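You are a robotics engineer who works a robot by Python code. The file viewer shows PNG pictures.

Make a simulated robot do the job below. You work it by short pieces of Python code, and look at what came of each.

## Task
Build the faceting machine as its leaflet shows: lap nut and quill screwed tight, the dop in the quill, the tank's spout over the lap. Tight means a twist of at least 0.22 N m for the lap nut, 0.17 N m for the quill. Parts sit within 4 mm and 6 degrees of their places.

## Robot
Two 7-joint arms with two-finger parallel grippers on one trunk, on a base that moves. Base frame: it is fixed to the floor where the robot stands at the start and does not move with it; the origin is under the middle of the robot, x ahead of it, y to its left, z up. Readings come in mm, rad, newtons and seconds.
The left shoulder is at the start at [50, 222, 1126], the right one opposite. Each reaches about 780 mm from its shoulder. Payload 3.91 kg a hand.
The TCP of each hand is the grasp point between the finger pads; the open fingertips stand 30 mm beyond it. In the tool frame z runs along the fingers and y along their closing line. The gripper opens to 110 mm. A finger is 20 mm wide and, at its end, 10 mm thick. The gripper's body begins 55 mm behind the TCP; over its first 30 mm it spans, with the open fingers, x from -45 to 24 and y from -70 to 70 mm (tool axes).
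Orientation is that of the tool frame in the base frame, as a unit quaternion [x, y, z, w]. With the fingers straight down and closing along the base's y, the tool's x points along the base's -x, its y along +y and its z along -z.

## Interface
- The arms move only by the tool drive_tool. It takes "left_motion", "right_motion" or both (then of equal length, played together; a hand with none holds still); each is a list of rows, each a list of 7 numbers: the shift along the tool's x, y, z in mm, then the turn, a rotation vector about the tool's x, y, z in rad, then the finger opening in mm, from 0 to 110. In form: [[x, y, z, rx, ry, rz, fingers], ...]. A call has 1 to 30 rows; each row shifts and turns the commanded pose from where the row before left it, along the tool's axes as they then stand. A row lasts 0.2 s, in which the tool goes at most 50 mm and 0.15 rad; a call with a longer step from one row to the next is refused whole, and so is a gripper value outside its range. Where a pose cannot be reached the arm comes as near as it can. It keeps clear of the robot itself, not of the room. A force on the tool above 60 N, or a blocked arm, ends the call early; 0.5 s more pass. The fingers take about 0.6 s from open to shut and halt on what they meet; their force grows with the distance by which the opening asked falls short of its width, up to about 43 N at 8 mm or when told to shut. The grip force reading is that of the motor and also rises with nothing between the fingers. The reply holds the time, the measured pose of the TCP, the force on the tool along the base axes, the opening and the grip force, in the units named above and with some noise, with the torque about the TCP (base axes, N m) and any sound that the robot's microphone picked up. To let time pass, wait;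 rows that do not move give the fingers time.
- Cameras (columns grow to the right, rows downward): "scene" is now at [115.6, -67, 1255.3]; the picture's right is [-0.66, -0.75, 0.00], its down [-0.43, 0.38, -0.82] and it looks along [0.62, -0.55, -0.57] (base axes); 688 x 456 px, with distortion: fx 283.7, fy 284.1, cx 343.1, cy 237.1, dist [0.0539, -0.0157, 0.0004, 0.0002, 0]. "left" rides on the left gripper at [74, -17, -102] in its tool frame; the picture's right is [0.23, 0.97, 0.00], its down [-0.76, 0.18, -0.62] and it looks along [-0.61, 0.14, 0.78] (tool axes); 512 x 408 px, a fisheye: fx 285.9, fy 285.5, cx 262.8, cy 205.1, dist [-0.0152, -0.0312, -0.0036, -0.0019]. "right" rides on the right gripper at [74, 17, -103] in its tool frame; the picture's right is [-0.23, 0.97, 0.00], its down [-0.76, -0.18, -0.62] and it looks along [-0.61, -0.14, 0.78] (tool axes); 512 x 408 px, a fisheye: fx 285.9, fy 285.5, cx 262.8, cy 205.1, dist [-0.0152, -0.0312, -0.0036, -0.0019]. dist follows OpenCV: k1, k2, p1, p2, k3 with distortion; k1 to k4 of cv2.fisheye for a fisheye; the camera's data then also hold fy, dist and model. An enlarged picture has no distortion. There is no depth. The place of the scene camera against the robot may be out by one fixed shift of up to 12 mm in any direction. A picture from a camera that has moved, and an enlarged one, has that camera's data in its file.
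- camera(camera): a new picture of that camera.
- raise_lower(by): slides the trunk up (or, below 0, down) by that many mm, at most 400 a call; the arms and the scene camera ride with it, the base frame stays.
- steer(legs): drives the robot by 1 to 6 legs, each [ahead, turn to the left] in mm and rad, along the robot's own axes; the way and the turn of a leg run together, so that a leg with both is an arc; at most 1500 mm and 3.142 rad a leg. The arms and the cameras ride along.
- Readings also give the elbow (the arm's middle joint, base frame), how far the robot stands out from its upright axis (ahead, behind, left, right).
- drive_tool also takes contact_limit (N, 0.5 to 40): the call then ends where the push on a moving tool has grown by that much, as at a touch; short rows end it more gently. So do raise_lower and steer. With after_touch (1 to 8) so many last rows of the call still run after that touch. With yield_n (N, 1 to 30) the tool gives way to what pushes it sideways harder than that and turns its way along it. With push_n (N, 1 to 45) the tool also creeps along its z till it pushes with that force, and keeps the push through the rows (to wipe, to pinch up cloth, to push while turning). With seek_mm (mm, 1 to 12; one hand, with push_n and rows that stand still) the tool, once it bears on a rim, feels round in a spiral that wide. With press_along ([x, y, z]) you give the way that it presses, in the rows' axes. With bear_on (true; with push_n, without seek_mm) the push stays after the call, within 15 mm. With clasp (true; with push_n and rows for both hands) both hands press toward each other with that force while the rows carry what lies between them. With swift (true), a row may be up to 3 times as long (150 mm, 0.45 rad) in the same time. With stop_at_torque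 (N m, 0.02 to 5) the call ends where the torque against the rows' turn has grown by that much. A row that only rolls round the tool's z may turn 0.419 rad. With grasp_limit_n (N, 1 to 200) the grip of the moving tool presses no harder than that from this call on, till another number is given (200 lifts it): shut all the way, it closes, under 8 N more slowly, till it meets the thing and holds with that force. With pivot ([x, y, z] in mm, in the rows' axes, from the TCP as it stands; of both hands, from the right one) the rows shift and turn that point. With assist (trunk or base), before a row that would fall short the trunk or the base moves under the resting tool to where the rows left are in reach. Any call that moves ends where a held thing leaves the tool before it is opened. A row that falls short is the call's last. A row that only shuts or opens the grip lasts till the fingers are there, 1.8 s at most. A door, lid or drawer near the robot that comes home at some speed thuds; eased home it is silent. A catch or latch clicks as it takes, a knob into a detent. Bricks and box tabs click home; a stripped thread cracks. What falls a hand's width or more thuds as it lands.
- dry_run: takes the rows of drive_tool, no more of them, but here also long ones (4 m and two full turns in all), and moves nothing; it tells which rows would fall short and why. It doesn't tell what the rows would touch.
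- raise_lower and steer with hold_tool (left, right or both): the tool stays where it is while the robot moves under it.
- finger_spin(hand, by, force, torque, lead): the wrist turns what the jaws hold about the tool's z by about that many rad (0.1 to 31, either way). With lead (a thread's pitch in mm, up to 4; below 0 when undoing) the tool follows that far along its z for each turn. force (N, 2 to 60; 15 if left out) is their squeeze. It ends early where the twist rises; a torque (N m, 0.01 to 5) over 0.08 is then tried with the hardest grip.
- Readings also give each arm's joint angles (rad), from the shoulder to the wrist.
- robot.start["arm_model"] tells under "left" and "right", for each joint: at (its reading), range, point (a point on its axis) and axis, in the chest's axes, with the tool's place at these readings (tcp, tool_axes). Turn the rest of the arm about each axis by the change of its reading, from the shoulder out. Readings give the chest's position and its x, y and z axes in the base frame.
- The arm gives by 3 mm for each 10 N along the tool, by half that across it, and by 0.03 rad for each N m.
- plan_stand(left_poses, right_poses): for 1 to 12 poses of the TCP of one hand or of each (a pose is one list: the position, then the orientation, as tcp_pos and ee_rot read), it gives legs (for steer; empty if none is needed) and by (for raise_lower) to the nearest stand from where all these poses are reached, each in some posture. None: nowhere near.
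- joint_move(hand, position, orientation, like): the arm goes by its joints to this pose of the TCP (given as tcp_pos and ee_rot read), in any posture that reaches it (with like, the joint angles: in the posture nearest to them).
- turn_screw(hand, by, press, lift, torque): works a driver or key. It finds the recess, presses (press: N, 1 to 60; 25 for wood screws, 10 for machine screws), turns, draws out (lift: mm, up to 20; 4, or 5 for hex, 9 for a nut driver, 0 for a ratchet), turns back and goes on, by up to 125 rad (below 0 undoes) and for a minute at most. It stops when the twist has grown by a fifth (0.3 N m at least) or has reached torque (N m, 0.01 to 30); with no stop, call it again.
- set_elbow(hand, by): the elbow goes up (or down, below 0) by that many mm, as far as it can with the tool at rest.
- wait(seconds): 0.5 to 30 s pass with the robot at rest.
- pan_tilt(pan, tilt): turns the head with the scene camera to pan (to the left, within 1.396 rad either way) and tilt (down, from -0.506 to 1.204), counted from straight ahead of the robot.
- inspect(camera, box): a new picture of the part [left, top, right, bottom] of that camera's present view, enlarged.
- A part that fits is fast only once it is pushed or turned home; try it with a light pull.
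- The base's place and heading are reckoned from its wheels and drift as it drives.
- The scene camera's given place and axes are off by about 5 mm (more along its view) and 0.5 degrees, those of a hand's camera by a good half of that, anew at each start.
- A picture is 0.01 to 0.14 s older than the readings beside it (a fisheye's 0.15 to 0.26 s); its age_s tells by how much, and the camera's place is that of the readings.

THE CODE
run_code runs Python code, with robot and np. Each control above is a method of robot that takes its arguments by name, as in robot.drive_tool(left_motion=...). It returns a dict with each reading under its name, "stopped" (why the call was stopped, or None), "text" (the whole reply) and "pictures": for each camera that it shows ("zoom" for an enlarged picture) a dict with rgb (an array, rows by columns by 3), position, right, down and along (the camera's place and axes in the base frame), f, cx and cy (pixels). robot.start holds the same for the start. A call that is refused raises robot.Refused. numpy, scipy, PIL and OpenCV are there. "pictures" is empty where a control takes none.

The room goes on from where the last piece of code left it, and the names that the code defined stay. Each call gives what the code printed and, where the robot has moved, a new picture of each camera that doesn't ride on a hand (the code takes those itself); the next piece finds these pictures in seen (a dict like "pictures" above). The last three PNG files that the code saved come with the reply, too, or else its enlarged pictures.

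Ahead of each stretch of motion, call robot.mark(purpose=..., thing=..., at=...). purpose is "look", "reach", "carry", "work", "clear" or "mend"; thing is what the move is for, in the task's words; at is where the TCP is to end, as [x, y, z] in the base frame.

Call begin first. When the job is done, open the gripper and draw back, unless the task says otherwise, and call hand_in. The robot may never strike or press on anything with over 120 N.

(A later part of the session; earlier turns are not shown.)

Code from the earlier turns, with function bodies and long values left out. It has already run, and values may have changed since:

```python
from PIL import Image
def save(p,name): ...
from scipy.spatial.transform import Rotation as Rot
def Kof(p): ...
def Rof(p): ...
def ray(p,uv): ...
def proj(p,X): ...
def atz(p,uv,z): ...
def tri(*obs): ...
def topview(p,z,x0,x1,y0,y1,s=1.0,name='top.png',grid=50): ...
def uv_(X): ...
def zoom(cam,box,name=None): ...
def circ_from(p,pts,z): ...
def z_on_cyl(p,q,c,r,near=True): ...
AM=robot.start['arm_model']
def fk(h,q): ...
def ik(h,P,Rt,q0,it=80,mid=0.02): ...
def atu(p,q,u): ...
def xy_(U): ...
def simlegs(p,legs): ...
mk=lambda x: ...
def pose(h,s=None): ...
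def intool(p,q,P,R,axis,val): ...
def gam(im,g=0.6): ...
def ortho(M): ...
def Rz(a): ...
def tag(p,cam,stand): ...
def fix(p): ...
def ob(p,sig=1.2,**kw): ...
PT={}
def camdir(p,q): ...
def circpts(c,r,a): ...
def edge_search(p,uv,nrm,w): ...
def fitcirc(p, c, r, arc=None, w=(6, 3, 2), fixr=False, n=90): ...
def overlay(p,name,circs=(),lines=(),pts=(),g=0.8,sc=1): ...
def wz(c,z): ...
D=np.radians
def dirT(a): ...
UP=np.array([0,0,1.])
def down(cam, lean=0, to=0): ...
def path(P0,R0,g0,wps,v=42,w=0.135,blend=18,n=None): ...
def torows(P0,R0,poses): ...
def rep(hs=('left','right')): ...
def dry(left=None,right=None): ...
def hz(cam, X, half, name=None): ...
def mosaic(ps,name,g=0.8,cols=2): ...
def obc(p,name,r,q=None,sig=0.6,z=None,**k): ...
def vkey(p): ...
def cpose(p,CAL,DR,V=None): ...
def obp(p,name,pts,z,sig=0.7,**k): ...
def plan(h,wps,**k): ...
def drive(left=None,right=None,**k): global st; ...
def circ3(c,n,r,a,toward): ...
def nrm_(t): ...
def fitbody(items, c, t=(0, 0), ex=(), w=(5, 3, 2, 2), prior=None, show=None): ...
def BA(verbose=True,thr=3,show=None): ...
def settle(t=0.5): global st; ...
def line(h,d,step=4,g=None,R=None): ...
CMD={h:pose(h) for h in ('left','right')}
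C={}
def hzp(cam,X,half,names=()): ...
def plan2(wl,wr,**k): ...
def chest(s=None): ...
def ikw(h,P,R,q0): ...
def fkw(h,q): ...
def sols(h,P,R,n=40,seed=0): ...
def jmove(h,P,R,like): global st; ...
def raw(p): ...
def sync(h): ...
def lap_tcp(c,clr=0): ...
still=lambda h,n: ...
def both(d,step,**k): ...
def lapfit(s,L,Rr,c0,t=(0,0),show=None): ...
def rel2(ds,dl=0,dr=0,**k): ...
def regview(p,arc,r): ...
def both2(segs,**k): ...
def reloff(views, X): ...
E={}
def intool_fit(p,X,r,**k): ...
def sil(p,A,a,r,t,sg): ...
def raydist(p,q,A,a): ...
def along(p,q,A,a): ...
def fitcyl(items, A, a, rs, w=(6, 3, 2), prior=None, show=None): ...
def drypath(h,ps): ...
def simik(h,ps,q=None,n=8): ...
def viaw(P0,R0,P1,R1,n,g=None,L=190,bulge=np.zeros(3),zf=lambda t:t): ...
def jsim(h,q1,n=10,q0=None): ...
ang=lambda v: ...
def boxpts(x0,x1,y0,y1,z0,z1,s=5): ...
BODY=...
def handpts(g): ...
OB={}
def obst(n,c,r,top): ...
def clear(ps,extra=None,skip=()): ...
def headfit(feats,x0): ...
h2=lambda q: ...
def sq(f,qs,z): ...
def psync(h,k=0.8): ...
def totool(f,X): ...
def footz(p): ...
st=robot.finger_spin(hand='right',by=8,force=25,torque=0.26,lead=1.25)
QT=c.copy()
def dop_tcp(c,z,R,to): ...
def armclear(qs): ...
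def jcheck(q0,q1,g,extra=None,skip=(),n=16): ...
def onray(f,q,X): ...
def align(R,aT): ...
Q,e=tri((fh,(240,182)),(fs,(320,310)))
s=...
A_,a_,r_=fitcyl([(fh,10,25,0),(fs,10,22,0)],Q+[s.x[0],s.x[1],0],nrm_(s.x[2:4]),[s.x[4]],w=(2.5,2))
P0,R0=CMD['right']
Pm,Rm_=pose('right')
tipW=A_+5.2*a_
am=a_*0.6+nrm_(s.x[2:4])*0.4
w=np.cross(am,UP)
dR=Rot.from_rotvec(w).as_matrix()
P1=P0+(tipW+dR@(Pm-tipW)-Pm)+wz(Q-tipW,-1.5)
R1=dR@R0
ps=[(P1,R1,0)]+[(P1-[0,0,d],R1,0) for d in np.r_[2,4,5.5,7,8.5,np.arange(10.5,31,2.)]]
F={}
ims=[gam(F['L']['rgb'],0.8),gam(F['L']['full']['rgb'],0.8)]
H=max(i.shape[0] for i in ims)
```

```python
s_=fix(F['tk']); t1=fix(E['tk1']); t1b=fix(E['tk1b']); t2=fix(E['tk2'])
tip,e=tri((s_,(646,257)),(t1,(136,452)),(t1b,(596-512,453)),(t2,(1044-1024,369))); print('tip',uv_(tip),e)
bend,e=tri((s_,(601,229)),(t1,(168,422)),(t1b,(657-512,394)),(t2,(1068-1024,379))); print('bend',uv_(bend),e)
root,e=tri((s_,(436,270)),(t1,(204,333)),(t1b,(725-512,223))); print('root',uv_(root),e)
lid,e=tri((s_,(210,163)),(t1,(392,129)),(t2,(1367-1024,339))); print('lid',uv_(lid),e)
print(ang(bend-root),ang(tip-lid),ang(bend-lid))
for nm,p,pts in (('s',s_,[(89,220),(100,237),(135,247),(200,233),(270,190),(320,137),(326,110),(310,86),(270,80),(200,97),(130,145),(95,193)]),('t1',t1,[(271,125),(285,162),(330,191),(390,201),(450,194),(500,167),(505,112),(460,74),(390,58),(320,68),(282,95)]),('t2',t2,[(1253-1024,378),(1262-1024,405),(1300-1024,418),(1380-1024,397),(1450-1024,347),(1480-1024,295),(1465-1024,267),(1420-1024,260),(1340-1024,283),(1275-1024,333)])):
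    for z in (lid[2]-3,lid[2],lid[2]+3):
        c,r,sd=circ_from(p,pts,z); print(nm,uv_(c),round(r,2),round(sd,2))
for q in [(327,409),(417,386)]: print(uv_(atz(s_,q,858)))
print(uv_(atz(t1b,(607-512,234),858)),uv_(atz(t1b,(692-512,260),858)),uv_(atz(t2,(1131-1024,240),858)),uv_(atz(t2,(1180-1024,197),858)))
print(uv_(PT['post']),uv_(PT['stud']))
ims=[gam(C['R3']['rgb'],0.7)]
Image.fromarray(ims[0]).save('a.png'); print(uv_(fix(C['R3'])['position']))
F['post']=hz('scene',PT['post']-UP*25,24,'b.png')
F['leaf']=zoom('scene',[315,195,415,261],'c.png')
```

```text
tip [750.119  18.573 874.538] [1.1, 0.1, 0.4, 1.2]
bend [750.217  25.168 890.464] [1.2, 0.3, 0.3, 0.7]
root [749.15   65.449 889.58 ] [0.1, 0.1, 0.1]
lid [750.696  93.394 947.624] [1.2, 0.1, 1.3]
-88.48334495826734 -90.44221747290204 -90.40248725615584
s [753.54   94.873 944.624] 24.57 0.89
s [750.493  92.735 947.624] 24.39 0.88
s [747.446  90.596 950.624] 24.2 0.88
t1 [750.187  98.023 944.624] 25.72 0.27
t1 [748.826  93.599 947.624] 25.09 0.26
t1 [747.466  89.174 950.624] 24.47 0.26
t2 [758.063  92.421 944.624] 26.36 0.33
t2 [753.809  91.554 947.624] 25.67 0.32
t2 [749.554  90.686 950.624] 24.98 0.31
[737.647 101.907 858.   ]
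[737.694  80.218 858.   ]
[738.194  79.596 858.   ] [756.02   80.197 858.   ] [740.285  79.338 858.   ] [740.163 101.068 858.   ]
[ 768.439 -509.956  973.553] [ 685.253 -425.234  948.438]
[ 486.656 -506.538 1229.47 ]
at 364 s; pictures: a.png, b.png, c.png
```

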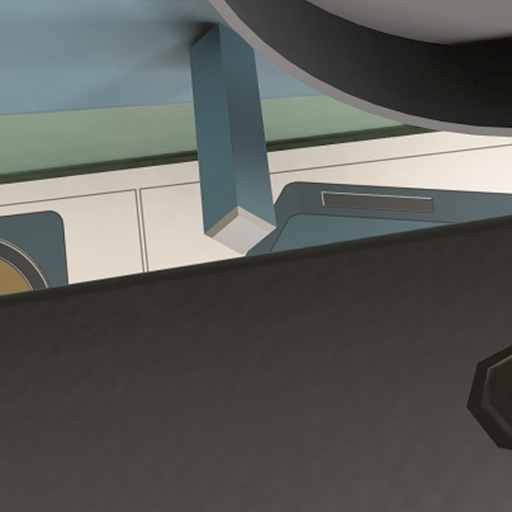

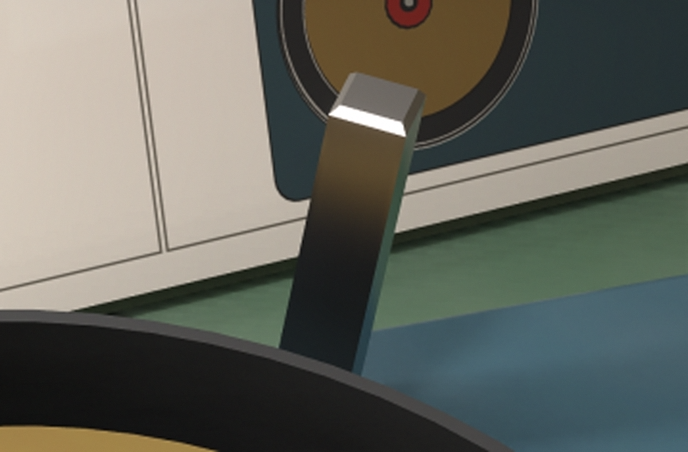

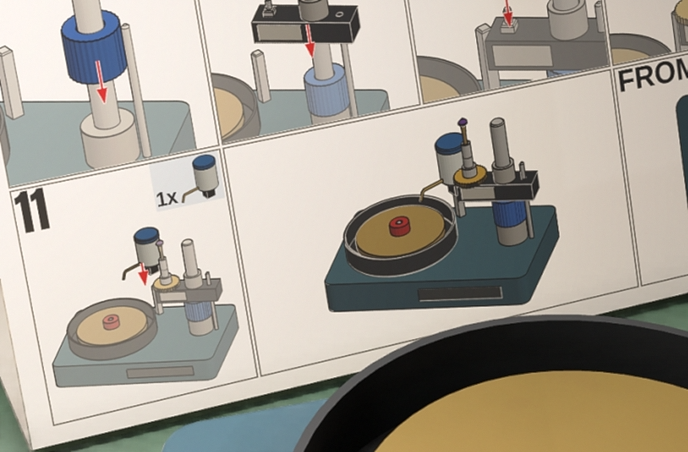

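```python
sp=fix(F['post']); r3=fix(C['R3'])
zt=PT['post'][2]
sq(sp,[(340,106),(402,121),(417,89),(356,72)],zt)
sq(r3,[(212,236),(239,211),(270,232),(243,255)],zt)
print(ang(PT['stud']-PT['post']))
for q in [(329,115),(406,137),(426,93),(349,75)]: print(uv_(atz(sp,q,zt-2)))
X,e=tri((sp,(379,97)),(r3,(241,233.5))); print(uv_(X),e)
TA,Ta,Tr=fitcyl([(s_,-22,18,0),(t1,-22,15,0),(t2,-22,15,0)],xy_([750,92,912]),UP,[24.0],w=(12,6,3),show='a.png')
for p in (s_,t1,t2):
    print([ (uv_(c).round(1),round(r,2),round(m,2)) for c,r,m in [fitcirc(p,np.r_[TA[:2],z],Tr[0],arc=[(-70,70)],w=(12,6,3),fixr=True) for z in (882,884,886)]])
F['R']=hz('right',PT['post']-UP*15,40)
ims=[gam(F['R']['rgb'],0.8),gam(F['R']['full']['rgb'],0.8)];H=max(i.shape[0] for i in ims)
Image.fromarray(np.hstack([np.pad(i,((0,H-i.shape[0]),(0,0),(0,0))) for i in ims])).save('b.png')
```

```text
square [ 768.49  -510.059  973.553] yaw -21.74 [9.857 9.466 9.227 9.55 ]
square [ 768.156 -509.75   973.553] yaw -1.7 [10.108 10.251 10.441  9.848]
134.47620486870875
[ 769.002 -502.09   971.553]
[ 760.396 -510.419  971.553]
[ 769.388 -519.304  971.553]
[ 777.249 -510.375  971.553]
[ 767.92  -509.739  973.873] [0.1, 0.1]
cyl [748.56   90.804 912.   ] [0.005 0.007 1.   ] [25.473] med 0.1895805317338473
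[(array([750.1,  92.6, 882. ]), np.float64(25.47), 0.25), (array([748.5,  91.5, 884. ]), np.float64(25.47), 0.24), (array([746.9,  90.3, 886. ]), np.float64(25.47), 0.02)]
[(array([748.7,  92.7, 882. ]), np.float64(25.47), 0.27), (array([748.2,  91.1, 884. ]), np.float64(25.47), 0.26), (array([747.8,  89.5, 886. ]), np.float64(25.47), 0.25)]
[(array([751.6,  91. , 882. ]), np.float64(25.47), 0.25), (array([750.2,  90.7, 884. ]), np.float64(25.47), 0.24), (array([748.7,  90.4, 886. ]), np.float64(25.47), 0.25)]
at 364 s; pictures: a.png, b.png
```

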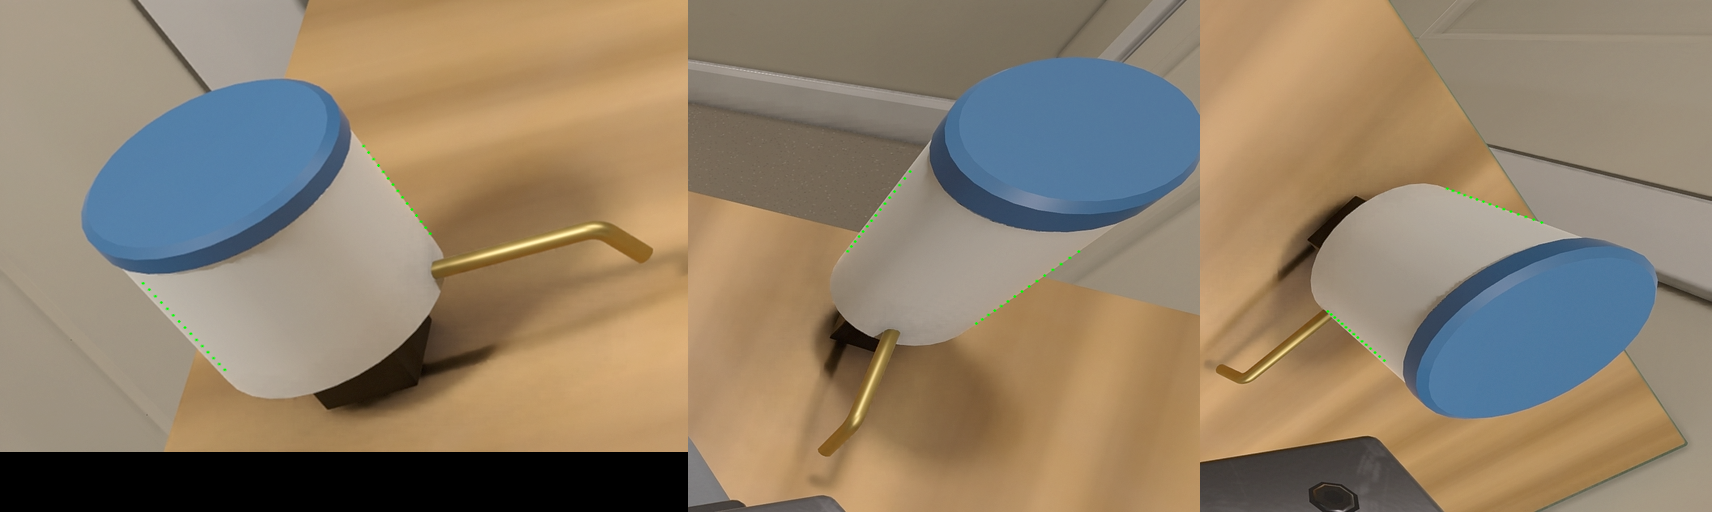

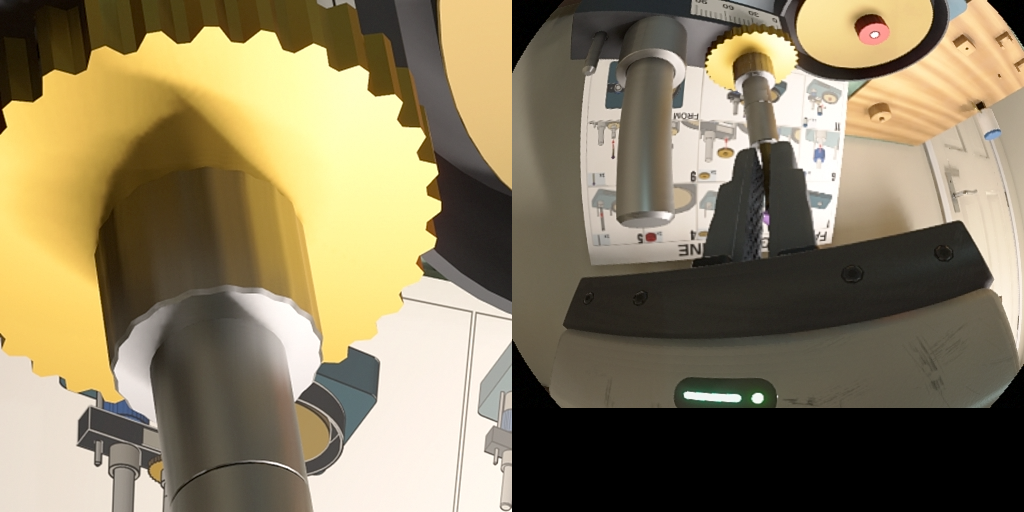

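```python
TK=xy_([748.5,90.7,922]); PO=xy_([768.2,-509.9,973.6])
obst('dop',Q if np.ndim(Q)==1 else QT,8.5,1131); obst('tank',TK,27,950)
print(uv_(np.r_[OB['dop'][0],0]))
print(np.array(AM['right']['range']))
for L in (30,40,50):
  for a in (60,75,90,105):
    Rp=down(a+180,L,a); Rq=down(a+180-136.5,L,a-136.5)
    s1=sols('right',TK,Rp,n=25); s2=sols('right',np.r_[PO[:2],1016],Rq,n=25)
    f=lambda s:[ (o[0].round(2).tolist(),round(o[1],2),o[2].round().tolist()) for o in s if o[0][0]>0.3 and o[0][2]<0][:1]
    print(L,a,f(s1),'|',f(s2))
```

```text
[ 696.027 -558.56     0.   ]
[[-1.152  2.967]
 [-0.401  2.566]
 [-2.566  2.566]
 [ 0.035  2.513]
 [-2.862  2.862]
 [-2.007  2.007]
 [-3.002  3.002]]
30 60 [([0.95, 0.19, -1.01, 1.24, 0.7, -1.21, 0.32], 0.59, [622.0, -268.0, 1060.0])] | [([1.65, 1.64, -1.79, 1.94, -2.06, 1.74, -0.99], 0.26, [539.0, -615.0, 1218.0])]
30 75 [([0.97, 0.21, -0.98, 1.19, 0.87, -1.17, -0.03], 0.61, [626.0, -272.0, 1063.0])] | [([1.53, 1.71, -1.68, 2.03, -2.12, 1.62, -1.2], 0.38, [518.0, -626.0, 1220.0])]
30 90 [([0.95, 0.16, -0.86, 1.09, 0.97, -1.23, -0.44], 0.56, [620.0, -262.0, 1060.0])] | [([1.45, 1.8, -1.61, 2.09, -2.15, 1.47, -1.44], 0.42, [495.0, -636.0, 1227.0])]
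30 105 [([1.03, 0.14, -0.9, 0.93, 1.16, -1.26, -0.78], 0.55, [627.0, -251.0, 1079.0])] | [([1.38, 1.89, -1.57, 2.13, -2.15, 1.28, -1.69], 0.38, [472.0, -644.0, 1236.0])]
40 60 [([1.39, 0.34, -1.82, 1.36, -2.23, 0.69, -2.27], 0.63, [673.0, -287.0, 1165.0])] | [([1.76, 1.57, -1.97, 1.97, -2.19, 1.83, -0.9], 0.17, [555.0, -606.0, 1218.0])]
40 75 [([0.82, 0.24, -0.85, 1.3, 0.78, -1.05, -0.08], 0.64, [610.0, -293.0, 1032.0])] | [([1.6, 1.67, -1.81, 2.08, -2.3, 1.71, -1.1], 0.3, [529.0, -621.0, 1217.0])]
40 90 [([0.9, 0.26, -0.9, 1.18, 1.09, -1.04, -0.46], 0.66, [624.0, -292.0, 1051.0])] | [([1.47, 1.78, -1.71, 2.17, -2.38, 1.52, -1.31], 0.34, [500.0, -635.0, 1224.0])]
40 105 [([0.99, 0.23, -0.94, 0.99, 1.35, -1.11, -0.86], 0.63, [632.0, -276.0, 1071.0])] | [([1.38, 1.9, -1.65, 2.22, -2.41, 1.28, -1.53], 0.29, [468.0, -645.0, 1235.0])]
50 60 [([0.7, 0.25, -0.85, 1.44, 0.42, -0.91, 0.33], 0.65, [589.0, -308.0, 1007.0])] | [([1.88, 1.49, -2.18, 1.98, -2.29, 1.91, -0.8], 0.1, [573.0, -592.0, 1223.0])]
50 75 [([0.78, 0.32, -0.91, 1.37, 0.82, -0.81, -0.06], 0.72, [611.0, -320.0, 1027.0])] | [([1.67, 1.62, -1.97, 2.12, -2.47, 1.8, -1.01], 0.21, [543.0, -613.0, 1215.0])]
50 90 [([0.88, 0.34, -0.97, 1.22, 1.26, -0.81, -0.54], 0.74, [627.0, -317.0, 1047.0])] | [([1.49, 1.75, -1.82, 2.22, -2.6, 1.59, -1.19], 0.26, [509.0, -631.0, 1220.0])]
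50 105 [([0.96, 0.29, -0.99, 1.0, 1.59, -0.96, -1.0], 0.69, [635.0, -295.0, 1066.0])] | [([1.36, 1.89, -1.74, 2.29, -2.68, 1.31, -1.36], 0.18, [471.0, -644.0, 1234.0])]
at 364 s; pictures: none, as the robot has not moved
```

```python
P0,R0=CMD['right']; q_now=np.array(st['right_joint angles'])
Pr=P0-R0[:,2]*70+UP*25
qr=simik('right',[(P0-R0[:,2]*30,R0),(Pr,R0)])
for L,a in ((40,80),(40,90),(35,85)):
  Rp=down(a+180,L,a); Rq=down(a+180-136.5,L,a-136.5); Ppre=TK-Rp[:,2]*120
  for seed in ([1.3,0.4,-1.6,1.4,1.2,-0.9,0.1],[1.5,0.5,-1.9,1.4,1.4,-0.9,0.3]):
    q1,e=ikw('right',Ppre,Rp,np.array(seed)); print(L,a,q1,e,uv_(fkw('right',q1)[2][3]))
    jcheck(qr,q1,16)
    qs=[qr+(q1-qr)*t for t in np.linspace(0,1,9)]; Rs=[fkw('right',q)[1] for q in qs]
    print('rot',sum(Rot.from_matrix(Rs[i].T@Rs[i+1]).magnitude() for i in range(8)),[round(float(np.degrees(np.arccos(-R[2,2])))) for R in Rs])
```

```text
[ 1.602  2.503 -1.352  1.995 -1.1    1.23   2.512] 0.0 elbow [ 289. -639. 1219.] wrist [ 570. -652. 1285.]
[ 1.554  2.521 -1.159  1.921 -0.998  1.387  2.512] 0.001 elbow [ 283. -637. 1234.] wrist [ 549. -667. 1341.]
40 80 [ 1.354  0.7   -1.484  1.702  1.291 -0.849  0.17 ] 7.205358479781672e-05 [ 680.592 -392.162 1171.818]
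[[646.0, -596.0, 1194.0], [724.0, -502.0, 1232.0], [779.0, -417.0, 1272.0], [828.0, -346.0, 1298.0], [873.0, -278.0, 1292.0], [903.0, -202.0, 1250.0], [897.0, -119.0, 1176.0], [841.0, -40.0, 1089.0], [735.0, 15.0, 1014.0]]
clear {}
arm {'dop': (31.9, 12)}
rot 2.496314962339234 [39, 60, 79, 93, 99, 94, 80, 61, 40]
40 80 [ 1.583  0.688 -1.79   1.702  1.402 -0.672  0.229] 0.00020971819798688195 [ 685.447 -386.426 1220.354]
[[646.0, -596.0, 1194.0], [720.0, -499.0, 1224.0], [772.0, -413.0, 1260.0], [818.0, -339.0, 1283.0], [860.0, -267.0, 1278.0], [886.0, -186.0, 1240.0], [878.0, -102.0, 1173.0], [826.0, -28.0, 1091.0], [735.0, 15.0, 1014.0]]
clear {}
arm {'dop': (46.9, 12)}
rot 2.4230759957214962 [39, 60, 79, 93, 98, 94, 80, 61, 40]
40 90 [ 1.349  0.689 -1.455  1.573  1.543 -0.858 -0.223] 0.00010069470488324548 [ 680.722 -389.121 1170.592]
[[646.0, -596.0, 1194.0], [725.0, -503.0, 1238.0], [783.0, -424.0, 1285.0], [839.0, -361.0, 1313.0], [893.0, -300.0, 1305.0], [931.0, -226.0, 1255.0], [927.0, -138.0, 1173.0], [865.0, -50.0, 1083.0], [748.0, 14.0, 1014.0]]
clear {}
arm {'dop': (31.6, 12)}
rot 2.7277075507847797 [39, 61, 82, 96, 101, 94, 78, 58, 40]
40 90 [ 1.539  0.686 -1.729  1.573  1.697 -0.706 -0.234] 0.0003971019336657697 [ 685.321 -385.706 1210.983]
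[[646.0, -596.0, 1194.0], [721.0, -501.0, 1231.0], [777.0, -421.0, 1274.0], [831.0, -357.0, 1300.0], [885.0, -292.0, 1292.0], [920.0, -213.0, 1245.0], [914.0, -124.0, 1169.0], [855.0, -42.0, 1084.0], [748.0, 14.0, 1014.0]]
clear {}
arm {'dop': (43.8, 11)}
rot 2.6755298967428955 [39, 62, 82, 97, 102, 95, 79, 59, 40]
35 85 [ 1.398  0.632 -1.474  1.58   1.442 -0.955 -0.019] 4.5724694465952014e-05 [ 683.631 -370.975 1180.297]
[[646.0, -596.0, 1194.0], [728.0, -503.0, 1239.0], [788.0, -422.0, 1285.0], [844.0, -355.0, 1314.0], [897.0, -289.0, 1307.0], [932.0, -211.0, 1259.0], [924.0, -122.0, 1179.0], [859.0, -36.0, 1091.0], [742.0, 22.0, 1020.0]]
clear {}
arm {'dop': (35.9, 12)}
rot 2.7338284226324703 [39, 62, 82, 96, 101, 94, 77, 56, 35]
35 85 [ 1.59   0.625 -1.748  1.58   1.59  -0.794 -0.008] 0.00015045443004964396 [ 686.666 -367.579 1223.206]
[[646.0, -596.0, 1194.0], [724.0, -500.0, 1231.0], [782.0, -418.0, 1274.0], [836.0, -349.0, 1301.0], [887.0, -279.0, 1294.0], [918.0, -196.0, 1249.0], [909.0, -106.0, 1175.0], [848.0, -26.0, 1091.0], [742.0, 22.0, 1020.0]]
clear {}
arm {'dop': (47.9, 11)}
rot 2.668500529325252 [39, 62, 82, 97, 101, 94, 77, 56, 35]
at 364 s; pictures: none, as the robot has not moved
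```

```python
print(BODY.min(0),BODY.max(0))
for L in (35,45,55):
  for a in (50,60,70,80):
    Rp=down(a,L,a); Rq=down(a-136.5,L,a-136.5); Ppre=TK-Rp[:,2]*120; Pq=np.r_[PO[:2],1011]
    q1,e1=ikw('right',TK,Rp,np.array([1.4,0.4,-1.8,1.4,-2.1,0.7,0.8])); q2,e2=ikw('right',Pq,Rq,np.array([1.7,1.6,-1.9,2.0,-2.2,1.7,2.2]))
    print(L,a,q1.round(2),round(e1,3),q2.round(2),round(e2,3),end=' '); clear([(Pq+UP*40,Rq,51),(Pq,Rq,51),(Pq,Rq,62)],skip=('post',))
```

```text
[ -47.  -62. -240.] [100.  62. -55.]
35 50 [ 1.4   0.27 -1.8   1.32 -2.2   0.86  1.  ] 0.001 [ 1.71  1.55 -1.89  1.87 -2.05  1.83  2.35] 0.0 clear {'dop': (30.3, 1), 'hstud': (38.9, 1), 'bar0': (19.5, 1), 'bar1': (30.0, 1), 'gear': (14.0, 1), 'quill': (31.7, 1), 'knob': (27.2, 1)}
35 60 [ 1.41  0.31 -1.82  1.31 -2.07  0.75  0.75] 0.0 [ 1.71  1.6  -1.89  1.95 -2.13  1.77  2.21] 0.0 clear {'dop': (31.1, 1), 'hstud': (39.1, 1), 'bar0': (18.5, 1), 'bar1': (30.7, 1), 'gear': (14.3, 1), 'quill': (32.1, 1), 'knob': (27.6, 1)}
35 70 [ 1.42  0.32 -1.84  1.28 -1.88  0.66  0.44] 0.001 [ 1.71  1.66 -1.89  2.02 -2.2   1.7   2.06] 0.0 clear {'dop': (26.7, 1), 'hstud': (39.0, 1), 'bar0': (19.5, 1), 'bar1': (29.9, 1), 'gear': (14.1, 1), 'quill': (26.7, 1), 'knob': (27.3, 1)}
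35 80 [ 1.42  0.33 -1.83  1.22 -1.64  0.62  0.06] 0.001 [ 1.71  1.73 -1.89  2.08 -2.26  1.62  1.91] 0.0 clear {'dop': (18.8, 0), 'hstud': (39.6, 1), 'bar0': (19.3, 1), 'bar1': (30.9, 1), 'gear': (15.1, 1), 'quill': (19.4, 1), 'knob': (28.3, 1)}
45 50 [ 1.34  0.33 -1.8   1.42 -2.53  0.8   1.23] 0.0 [ 1.67  1.47 -1.93  1.87 -2.15  1.92  2.42] 0.002 clear {'dop': (29.0, 1), 'hstud': (37.8, 1), 'bar0': (18.8, 1), 'bar1': (28.4, 1), 'gear': (12.8, 1), 'quill': (30.5, 1), 'knob': (26.0, 1)}
45 60 [ 1.35  0.37 -1.8   1.41 -2.41  0.65  0.99] 0.001 [ 1.67  1.53 -1.93  1.97 -2.25  1.86  2.3 ] 0.0 clear {'dop': (31.3, 1), 'hstud': (39.3, 1), 'bar0': (18.6, 1), 'bar1': (29.9, 1), 'gear': (14.5, 1), 'quill': (32.3, 1), 'knob': (27.8, 1)}
45 70 [ 1.37  0.4  -1.82  1.37 -2.18  0.5   0.66] 0.001 [ 1.66  1.6  -1.93  2.06 -2.35  1.79  2.17] 0.0 clear {'dop': (30.4, 1), 'hstud': (39.1, 1), 'bar0': (19.5, 1), 'bar1': (30.0, 1), 'gear': (14.2, 1), 'quill': (31.8, 1), 'knob': (27.3, 1)}
45 80 [ 1.41  0.4  -1.89  1.3  -1.75  0.39  0.17] 0.002 [ 1.66  1.68 -1.93  2.14 -2.44  1.69  2.03] 0.0 clear {'dop': (24.3, 0), 'bar0': (19.3, 1), 'bar1': (30.9, 1), 'gear': (15.1, 1), 'quill': (24.3, 1), 'knob': (28.3, 1)}
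55 50 [ 1.47  0.29 -2.08  1.47 -2.83  0.72  1.72] 0.015 [ 1.85  1.37 -2.23  1.85 -2.18  1.98  2.51] 0.001 clear {'dop': (28.2, 1), 'hstud': (37.1, 1), 'bar0': (18.4, 1), 'bar1': (27.3, 1), 'gear': (12.1, 1), 'quill': (29.8, 1), 'knob': (25.3, 1)}
55 60 [ 1.22  0.43 -1.71  1.46 -2.79  0.6   1.19] 0.0 [ 1.62  1.46 -1.97  1.97 -2.36  1.96  2.37] 0.0 clear {'dop': (31.7, 1), 'hstud': (39.7, 1), 'bar0': (18.8, 1), 'bar1': (29.5, 1), 'gear': (14.9, 1), 'quill': (32.7, 1), 'knob': (28.2, 1)}
55 70 [ 1.25  0.46 -1.74  1.42 -2.58  0.4   0.92] 0.0 [ 1.61  1.53 -1.98  2.07 -2.49  1.88  2.26] 0.001 clear {'dop': (30.6, 1), 'hstud': (39.1, 1), 'bar0': (19.5, 1), 'bar1': (30.2, 1), 'gear': (14.2, 1), 'quill': (31.9, 1), 'knob': (27.4, 1)}
55 80 [ 1.39  0.44 -1.95  1.34 -2.1   0.15  0.51] 0.001 [ 1.6   1.62 -1.99  2.16 -2.61  1.78  2.13] 0.0 clear {'dop': (31.3, 1), 'hstud': (39.9, 1), 'bar0': (19.3, 1), 'bar1': (30.9, 1), 'gear': (15.1, 1), 'quill': (30.8, 0), 'knob': (28.3, 1)}
at 364 s; pictures: none, as the robot has not moved
```

```python
L,a=35,65
Rp=down(a,L,a); Ppre=TK-Rp[:,2]*115
q1,e=ikw('right',Ppre,Rp,np.array([1.5,0.6,-1.8,1.7,-2.0,0.7,0.6])); print(q1,e,uv_(fkw('right',q1)[2][3]))
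jcheck(qr,q1,70)
qs=[qr+(q1-qr)*t for t in np.linspace(0,1,9)]; Rs=[fkw('right',q)[1] for q in qs]
print('rot',sum(Rot.from_matrix(Rs[i].T@Rs[i+1]).magnitude() for i in range(8)),[round(float(np.degrees(np.arccos(-R[2,2])))) for R in Rs])
ps=path(P0,R0,16,[(P0-R0[:,2]*32,R0,16,14),(P0-R0[:,2]*50+UP*12,R0,20,25),(P0-R0[:,2]*50+UP*45+dirT(80)*30,R0,76,25)])
print([ (uv_(p).round().tolist(),round(g)) for p,R,g in ps]); clear([(P0,R0,16)]+ps,skip=('dop','quill')); clear(ps[2:])
dry(right=torows(P0,R0,ps))
```

```text
[ 1.599  0.571 -1.77   1.731 -1.974  0.887  0.725] 0.0007068576354051703 [ 686.746 -351.439 1225.169]
[[646.0, -596.0, 1194.0], [713.0, -553.0, 1168.0], [769.0, -492.0, 1141.0], [810.0, -417.0, 1117.0], [834.0, -330.0, 1093.0], [838.0, -237.0, 1072.0], [821.0, -143.0, 1052.0], [781.0, -52.0, 1034.0], [721.0, 31.0, 1016.0]]
clear {'mast': (33.0, 4), 'dop': (19.2, 1)}
arm {'dop': (48.5, 11)}
rot 3.581847981695199 [39, 37, 35, 33, 31, 31, 31, 33, 35]
[([680.0, -571.0, 1119.0], 16), ([674.0, -576.0, 1128.0], 16), ([667.0, -581.0, 1140.0], 16), ([660.0, -585.0, 1158.0], 19), ([659.0, -577.0, 1178.0], 40), ([661.0, -564.0, 1193.0], 71), ([662.0, -559.0, 1199.0], 76)]
clear {'mast': (8.9, 0)}
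clear {'mast': (11.1, 0), 'dop': (3.6, 0), 'quill': (33.5, 0)}
DRY 7 every row is in reach
at 364 s; pictures: scene
```

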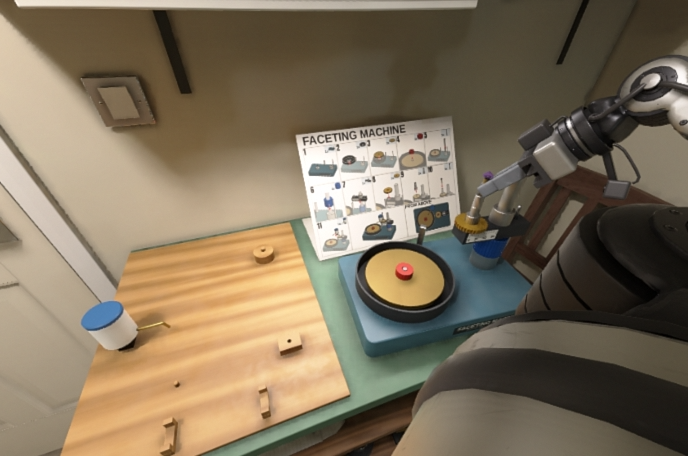

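```python
GT=xy_([696,-558.6,1100])
F['d0']=hz('scene',GT,30)
robot.mark(purpose='clear',thing='dop',at=[float(x) for x in ps[-1][0]])
drive(right=[[0,0,0,0,0,0,16]])
F['d1']=hz('scene',GT,30)
mosaic([F['d0'],F['d1']],'a.png')
```

```text
err [-1.6  0.8 -1.1] [0. 0. 0.]
right P [ 393.9 -795.4 1114.1] uv [ 680.592 -569.748 1114.1  ] z [ 0.512  0.375 -0.773] cam -144.0 F [-0.4, -0.2, -1.2] M [0.01, 0.01, -0.01] gap 16.4 0.1 q [1.613, 2.468, -1.442, 2.016, -1.157, 1.143, 2.534]
t 364.4 chest [137.1, -268.7, 1221.8] | stops so far: 1
at 364 s; pictures: scene, a.png
```

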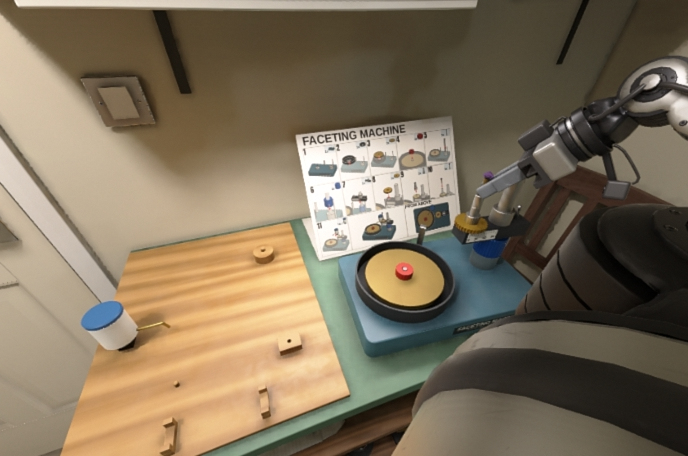

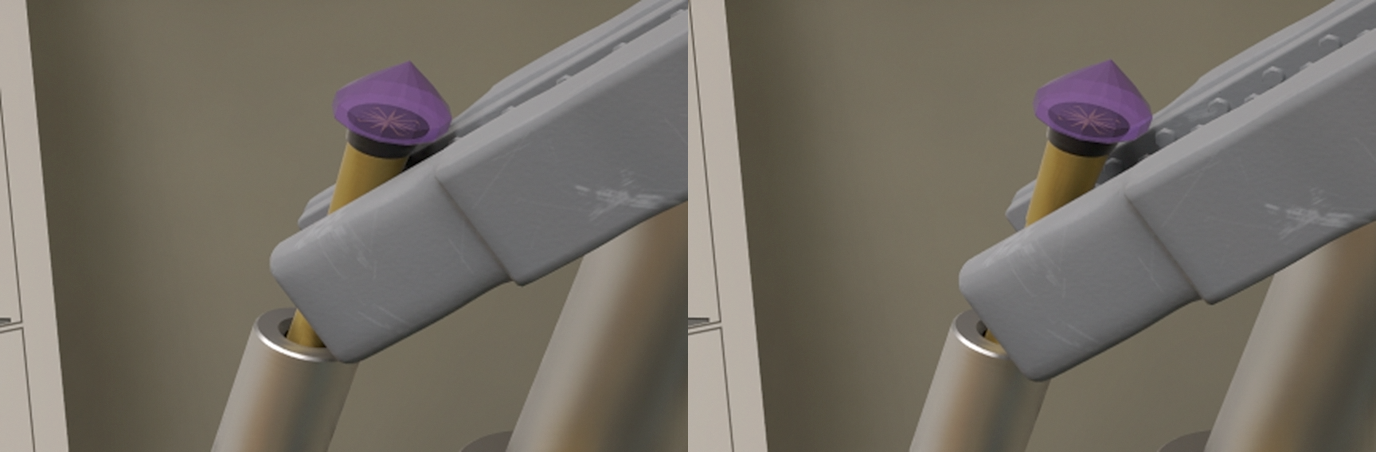

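```python
psync('right')
P0,R0=CMD['right']
ps=path(P0,R0,16,[(P0-R0[:,2]*32,R0,16,14),(P0-R0[:,2]*50+UP*12,R0,20,25),(P0-R0[:,2]*50+UP*50+dirT(80)*35,R0,76,25)])
clear([(P0,R0,16)]+ps,skip=('dop','quill'))
robot.mark(purpose='clear',thing='dop',at=[float(x) for x in ps[-1][0]])
drive(right=torows(P0,R0,ps))
m=jcheck(np.array(st['right_joint angles']),q1,76)
if not st['stopped'] and m>15:
    robot.mark(purpose='reach',thing='tank',at=[float(x) for x in TK])
    jmove('right',Ppre,Rp,q1)
    settle(); rep(['right'])
    F['p1']=hz('right',TK-UP*15+dirT(-90)*10,85); F['ps']=hz('scene',TK-UP*10,52); F['d2']=hz('scene',GT-UP*25,55)
    ims=[gam(F[k]['rgb'],0.8) for k in ('p1','ps','d2')];H=512
    Image.fromarray(np.hstack([np.pad(i,((0,H-i.shape[0]),(0,0),(0,0))) for i in ims])).save('a.png')
```

```text
clear {'mast': (9.4, 0)}
err [-1.564  0.496 -1.559] [-0.003 -0.     0.003]
right P [ 381.1 -772.8 1201.4] uv [ 659.782 -554.206 1201.4  ] z [ 0.512  0.374 -0.773] cam -143.7 F [0.4, 0.1, -0.9] M [0.02, 0.01, -0.04] gap 76.7 0.1 q [1.504, 2.478, -1.105, 2.023, -1.005, 1.318, 2.653]
t 366.6 chest [137.1, -268.7, 1221.2] | stops so far: 1
[[661.0, -554.0, 1202.0], [719.0, -513.0, 1175.0], [768.0, -456.0, 1147.0], [804.0, -385.0, 1121.0], [824.0, -304.0, 1096.0], [826.0, -218.0, 1073.0], [809.0, -131.0, 1053.0], [774.0, -46.0, 1033.0], [721.0, 31.0, 1016.0]]
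clear {'dop': (24.0, 4)}
arm {'dop': (46.5, 11)}
right P [ 672.8 -261.5 1016.6] uv [ 721.156   31.242 1016.6  ] z [ 0.241  0.52  -0.819] cam 64.8 F [-0.7, 0.2, -0.2] M [-0.01, 0.02, -0.02] gap 76.7 0.0 q [1.567, 0.576, -1.726, 1.726, -1.983, 0.911, 0.705]
t 370.7 chest [136.9, -267.5, 1220.6] | stops so far: 1
right P [ 672.9 -261.7 1017.1] uv [ 721.328   31.099 1017.1  ] z [ 0.24   0.522 -0.819] cam 64.7 F [0.8, -0.3, 0.2] M [-0.02, -0.01, -0.02] gap 76.7 0.0 q [1.567, 0.576, -1.726, 1.726, -1.981, 0.909, 0.705]
t 371.2 chest [136.8, -267.4, 1220.6] | stops so far: 1
at 371 s; pictures: scene, a.png
```

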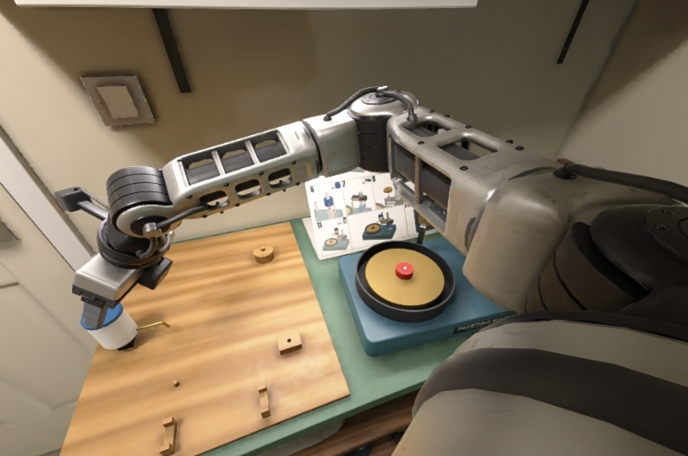

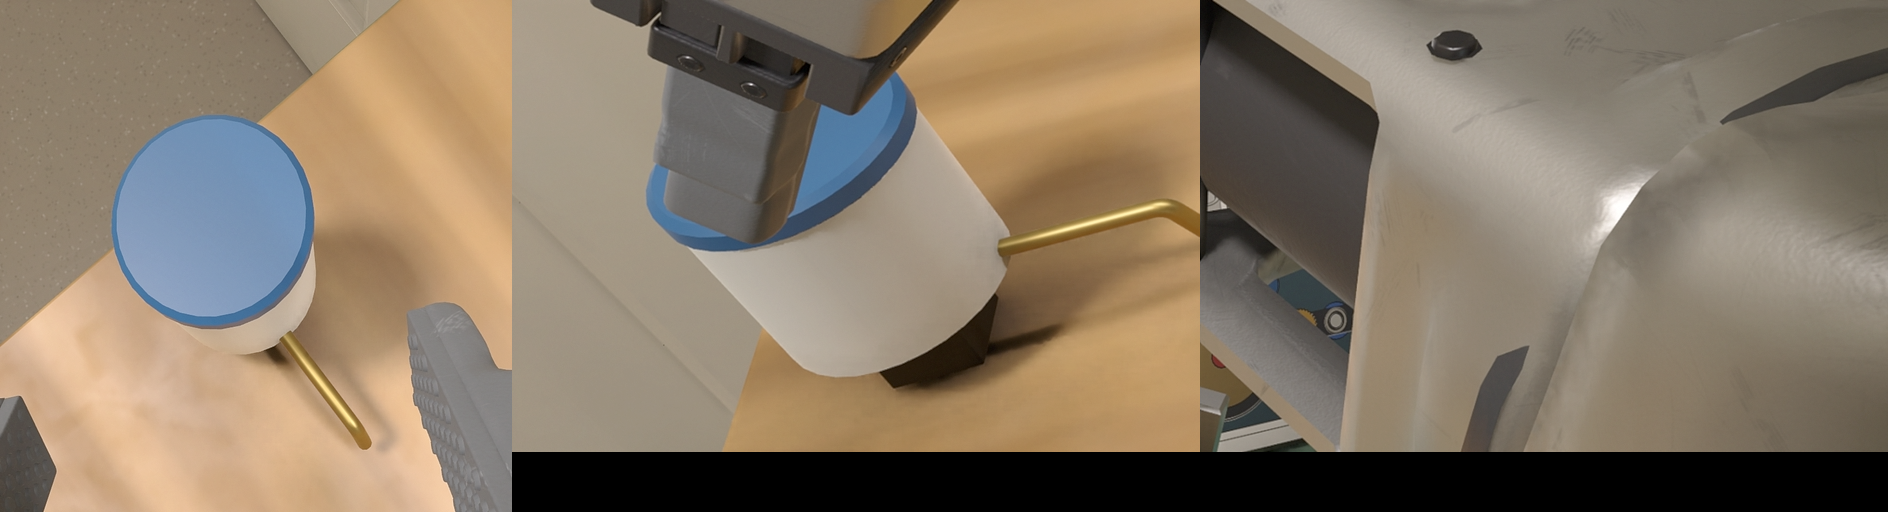

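```python
p1=fix(F['p1'])
pts=[(116,220),(128,165),(165,130),(212,119),(262,133),(297,172),(307,220),(293,272),(255,308),(210,317),(160,303),(127,265)]
for z in (947,949,951):
    c,r,sd=circ_from(p1,pts,z); c2,r2,m=fitcirc(p1,c,r,w=(2,2)); print(uv_(c),r,sd,uv_(c2),r2,m)
A_=atz(p1,(286,339),890);B_=atz(p1,(357,430),890); print(uv_(A_),uv_(B_),ang(B_-A_),ang(B_-TK))
print(uv_(p1['position']))
ps=path(*CMD['right'],76,[(TK-Rp[:,2]*25,Rp,74,32),(TK,Rp,70,16)])
dry(right=torows(*CMD['right'],ps))
Rq=down(a-136.7,L,a-136.7)
drypath('right',[(TK,Rp),(TK+UP*60,Rp),(xy_([765,-200,1065]),down(a-65,L,a-65)),(np.r_[PO[:2],1065],Rq),(np.r_[PO[:2],1008],Rq)])
```

```text
[749.267  92.586 947.   ] 25.521367198187427 0.4798692890635763 [749.217  92.79  947.   ] 25.154817530383216 0.11892438302454789
[749.168  91.867 949.   ] 25.252390700464854 0.47481181860217847 [749.119  92.069 949.   ] 24.889704197252343 0.11892438410508605
[749.069  91.149 951.   ] 24.98341420273223 0.4697543481407965 [749.021  91.349 951.   ] 24.6245908619509 0.11892439035281846
[749.201  64.639 890.   ] [750.556  25.4   890.   ] -88.02223269723852 -88.19641582796427
[ 739.898   24.428 1136.767]
DRY 6 every row is in reach
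DRY 5 every row is in reach
at 371 s; pictures: scene
```

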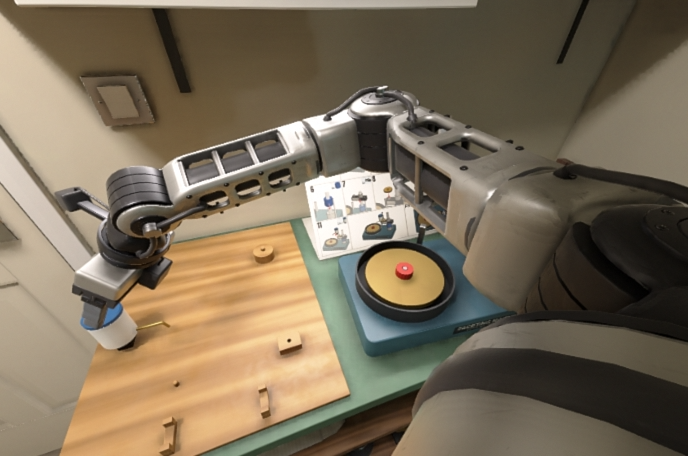

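```python
TK=xy_([748.9,91.3,917])
ps=path(*CMD['right'],76,[(TK-Rp[:,2]*25,Rp,74,32),(TK,Rp,68,16)])
robot.mark(purpose='reach',thing='tank',at=[float(x) for x in TK])
drive(right=torows(*CMD['right'],ps))
settle(); rep(['right'])
F['p2']=hz('right',TK+UP*15,135); F['ps2']=hz('scene',TK-UP*5,56)
def strip(ks,name):
    ims=[gam(F[k]['rgb'],0.8) for k in ks]
    Image.fromarray(np.hstack([np.pad(i,((0,512-i.shape[0]),(0,0),(0,0))) for i in ims])).save(name)
strip(('p2','ps2'),'a.png'); print(Rp.T@(TK-pose('right')[0]))
```

```text
err [-0.86   0.977  0.4  ] [0.    0.005 0.   ]
right P [ 721.5 -216.7  917.4] uv [747.72   91.848 917.4  ] z [ 0.238  0.518 -0.821] cam 64.9 F [0.2, -1.0, 0.0] M [-0.02, -0.04, 0.0] gap 67.9 0.0 q [1.375, 0.314, -1.775, 1.272, -2.005, 0.721, 0.576]
t 373.4 chest [136.5, -268.2, 1221.5] | stops so far: 1
right P [ 721.5 -216.8  917.3] uv [747.76   91.757 917.3  ] z [ 0.238  0.518 -0.821] cam 64.9 F [0.8, 0.5, 0.6] M [0.02, -0.03, -0.02] gap 67.9 0.0 q [1.375, 0.314, -1.775, 1.272, -2.005, 0.721, 0.576]
t 373.9 chest [136.5, -268.2, 1221.5] | stops so far: 1
[-0.116  1.226  0.285]
at 374 s; pictures: scene, a.png
```

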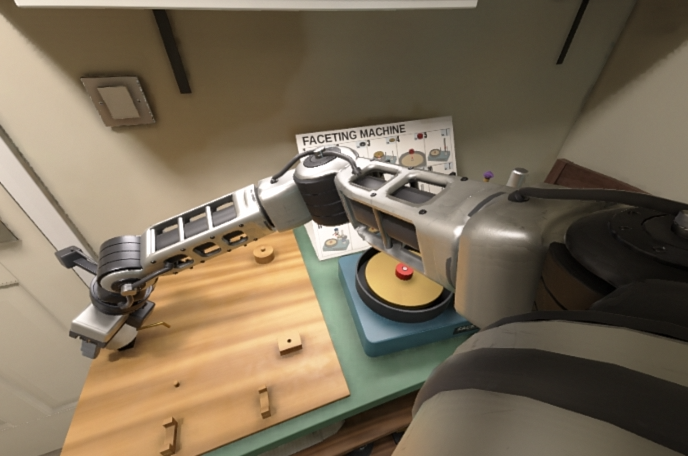

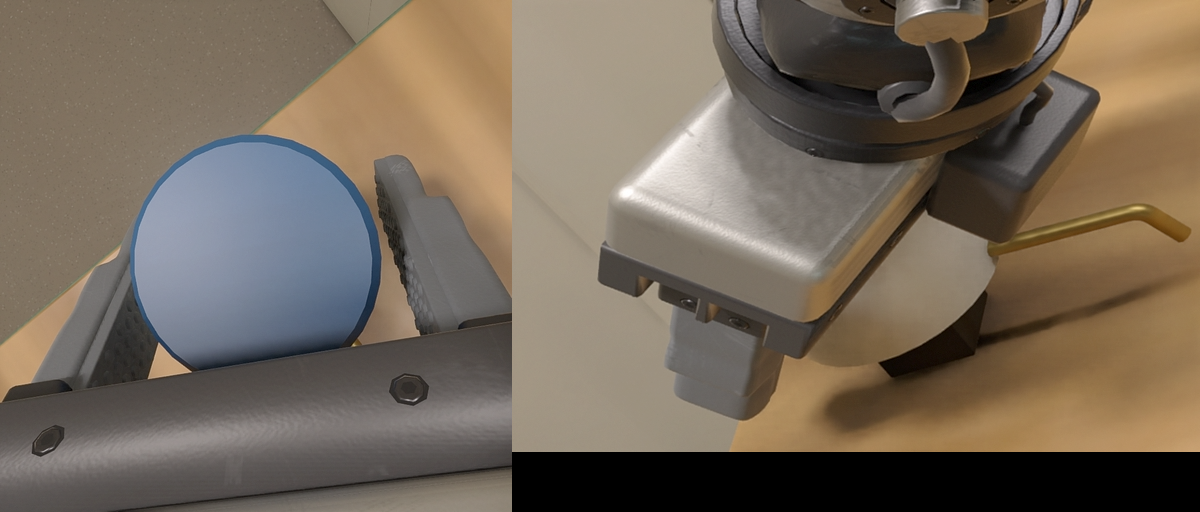

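```python
p2=fix(F['p2'])
lp=[(135,262),(150,207),(185,165),(245,143),(300,151),(345,185),(371,245),(364,300),(343,338),(143,305),(165,343)]
c,r,sd=circ_from(p2,lp,950); c0,r0,m=fitcirc(p2,c,r,w=(2,2)); print(uv_(c),r,sd,uv_(c0),r0,m,Rp.T@(c0-pose('right')[0]))
dy=float(np.clip((Rp.T@(c0-pose('right')[0]))[1],-2,2))
robot.mark(purpose='reach',thing='tank',at=[float(x) for x in TK])
drive(right=[[0,dy,0,0,0,0,58],[0,0,0,0,0,0,0]],grasp_limit_n=25)
settle(); rep(['right'])
F['p3']=hz('right',TK+UP*15,135); F['ps3']=hz('scene',TK-UP*5,56); GP=pose('right')
p3=fix(F['p3']); c1,r1,m=fitcirc(p3,c0,r0,w=(3,2,2)); print(uv_(c1),r1,m)
strip(('p3','ps3'),'a.png')
```

```text
[749.325  91.846 950.   ] 24.488564287161058 0.29651127052597026 [749.161  91.847 950.   ] 24.674794095377603 0.1397221567507614 [ 19.308   1.231 -26.4  ]
err [ 1.228  0.202 -0.2  ] [-0.001  0.005 -0.003]
right P [ 724.4 -218.4  916.8] uv [751.059  91.458 916.8  ] z [ 0.24   0.516 -0.822] cam 64.7 F [-0.1, 0.7, 0.0] M [0.01, 0.0, 0.0] gap 51.1 24.4 q [1.374, 0.316, -1.773, 1.267, -2.002, 0.719, 0.569]
t 375.0 chest [136.5, -268.2, 1221.5] | stops so far: 1
right P [ 724.4 -218.4  916.8] uv [751.059  91.458 916.8  ] z [ 0.24   0.516 -0.822] cam 64.7 F [0.4, -0.7, 0.6] M [0.05, -0.01, 0.0] gap 51.0 23.7 q [1.374, 0.316, -1.773, 1.267, -2.002, 0.719, 0.569]
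t 375.5 chest [136.5, -268.2, 1221.5] | stops so far: 1
[749.864  92.512 950.   ] 24.55902197269571 0.12343453308033261
at 376 s; pictures: scene, a.png
```

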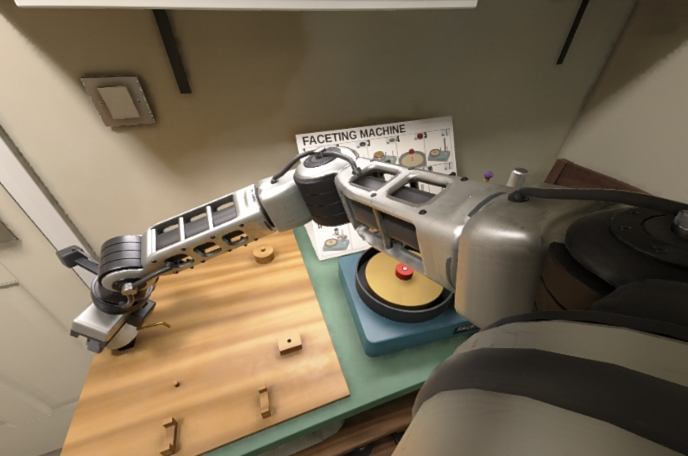

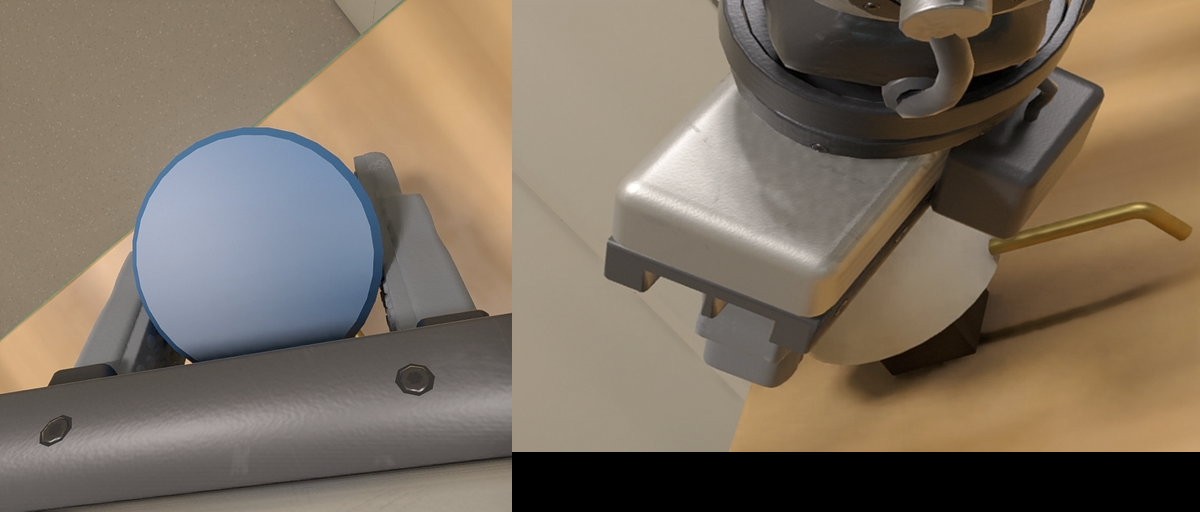

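```python
Pg,Rg=GP
FOOT=Rg.T@(xy_([749.7,92.2,858])-Pg); AX=Rg.T@UP; SP=Rg.T@dirT(-88.3); LID=Rg.T@(c1-Pg)
print(FOOT,AX,SP,LID)
ex=np.vstack([circpts(xy_([749.7,92.2,z]),r,np.linspace(0,6.28,16)) for z,r in ((858,16),(885,26),(920,26),(950,27))]+[np.array([xy_([750.5,v,z]) for v,z in ((16,872),(24,890),(45,888))])]); ex=(ex-Pg)@Rg
Rq=Rot.from_rotvec(UP*D(134.5-360+88.3)).as_matrix()@Rg
Pq=PO+UP*0-Rq@FOOT
Rm=Rot.from_rotvec(UP*D(-62)).as_matrix()@Rg
Pw=Pq+UP*20+dirT(108)*62
P0,R0=CMD['right']
ps=path(P0,R0,0,[(P0+UP*25,R0,0,18),(xy_([752,-150,1040]),Rm,0,40),(Pw,Rq,0,40)],w=0.125)
print(len(ps)); m=clear(ps,ex,skip=('tank',))
rows=torows(P0,R0,ps); r=dry(right=rows)
q=np.array(st['right_joint angles']); qs=[]
for P,R,g in ps: q,e=ikw('right',P,R,q); qs.append(q)
print(q,armclear(qs))
if 'every row' in r['text'] and m>10:
    robot.mark(purpose='carry',thing='tank',at=[float(x) for x in Pq-UP*24])
    drive(right=rows); settle(); rep(['right']); print(uv_(fkw('right',np.array(st['right_joint angles']))[2][3]))
    P,R=pose('right')
    F['w1']=hz('right',P+UP*15,135); F['w2']=hz('right',PO,34); F['ws']=hz('scene',(PO+P+R@FOOT)/2+UP*10,42)
    strip(('w1','w2','ws'),'a.png')
```

```text
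[-33.416  -1.392  48.387] [ 0.57  -0.003 -0.822] [-0.733  0.452 -0.509] [ 19.274  -1.615 -27.031]
23
clear {}
DRY 23 every row is in reach
arm {'dop': (49.6, 15)}
[ 1.621  1.52  -1.669  2.097 -2.038  1.95   2.29 ] 49.6
err [-0.835 -1.397 -0.8  ] [-0.     0.007 -0.002]
right P [ 502.  -715.3 1051.6] uv [ 747.338 -452.929 1051.6  ] z [ 0.168 -0.545 -0.821] cam -72.3 F [-0.2, -0.1, 0.3] M [0.0, -0.03, -0.03] gap 51.0 24.0 q [1.546, 1.52, -1.595, 2.096, -2.042, 1.955, 2.285]
t 380.6 chest [136.5, -268.3, 1221.7] | stops so far: 1
right P [ 501.7 -714.7 1052. ] uv [ 746.822 -452.5   1052.   ] z [ 0.171 -0.544 -0.821] cam -72.4 F [-0.4, 0.1, 0.1] M [-0.01, 0.04, 0.03] gap 51.0 24.2 q [1.546, 1.52, -1.597, 2.094, -2.042, 1.951, 2.285]
t 381.1 chest [136.5, -268.3, 1221.7] | stops so far: 1
[ 566.815 -596.373 1220.224]
at 381 s; pictures: scene, a.png
```

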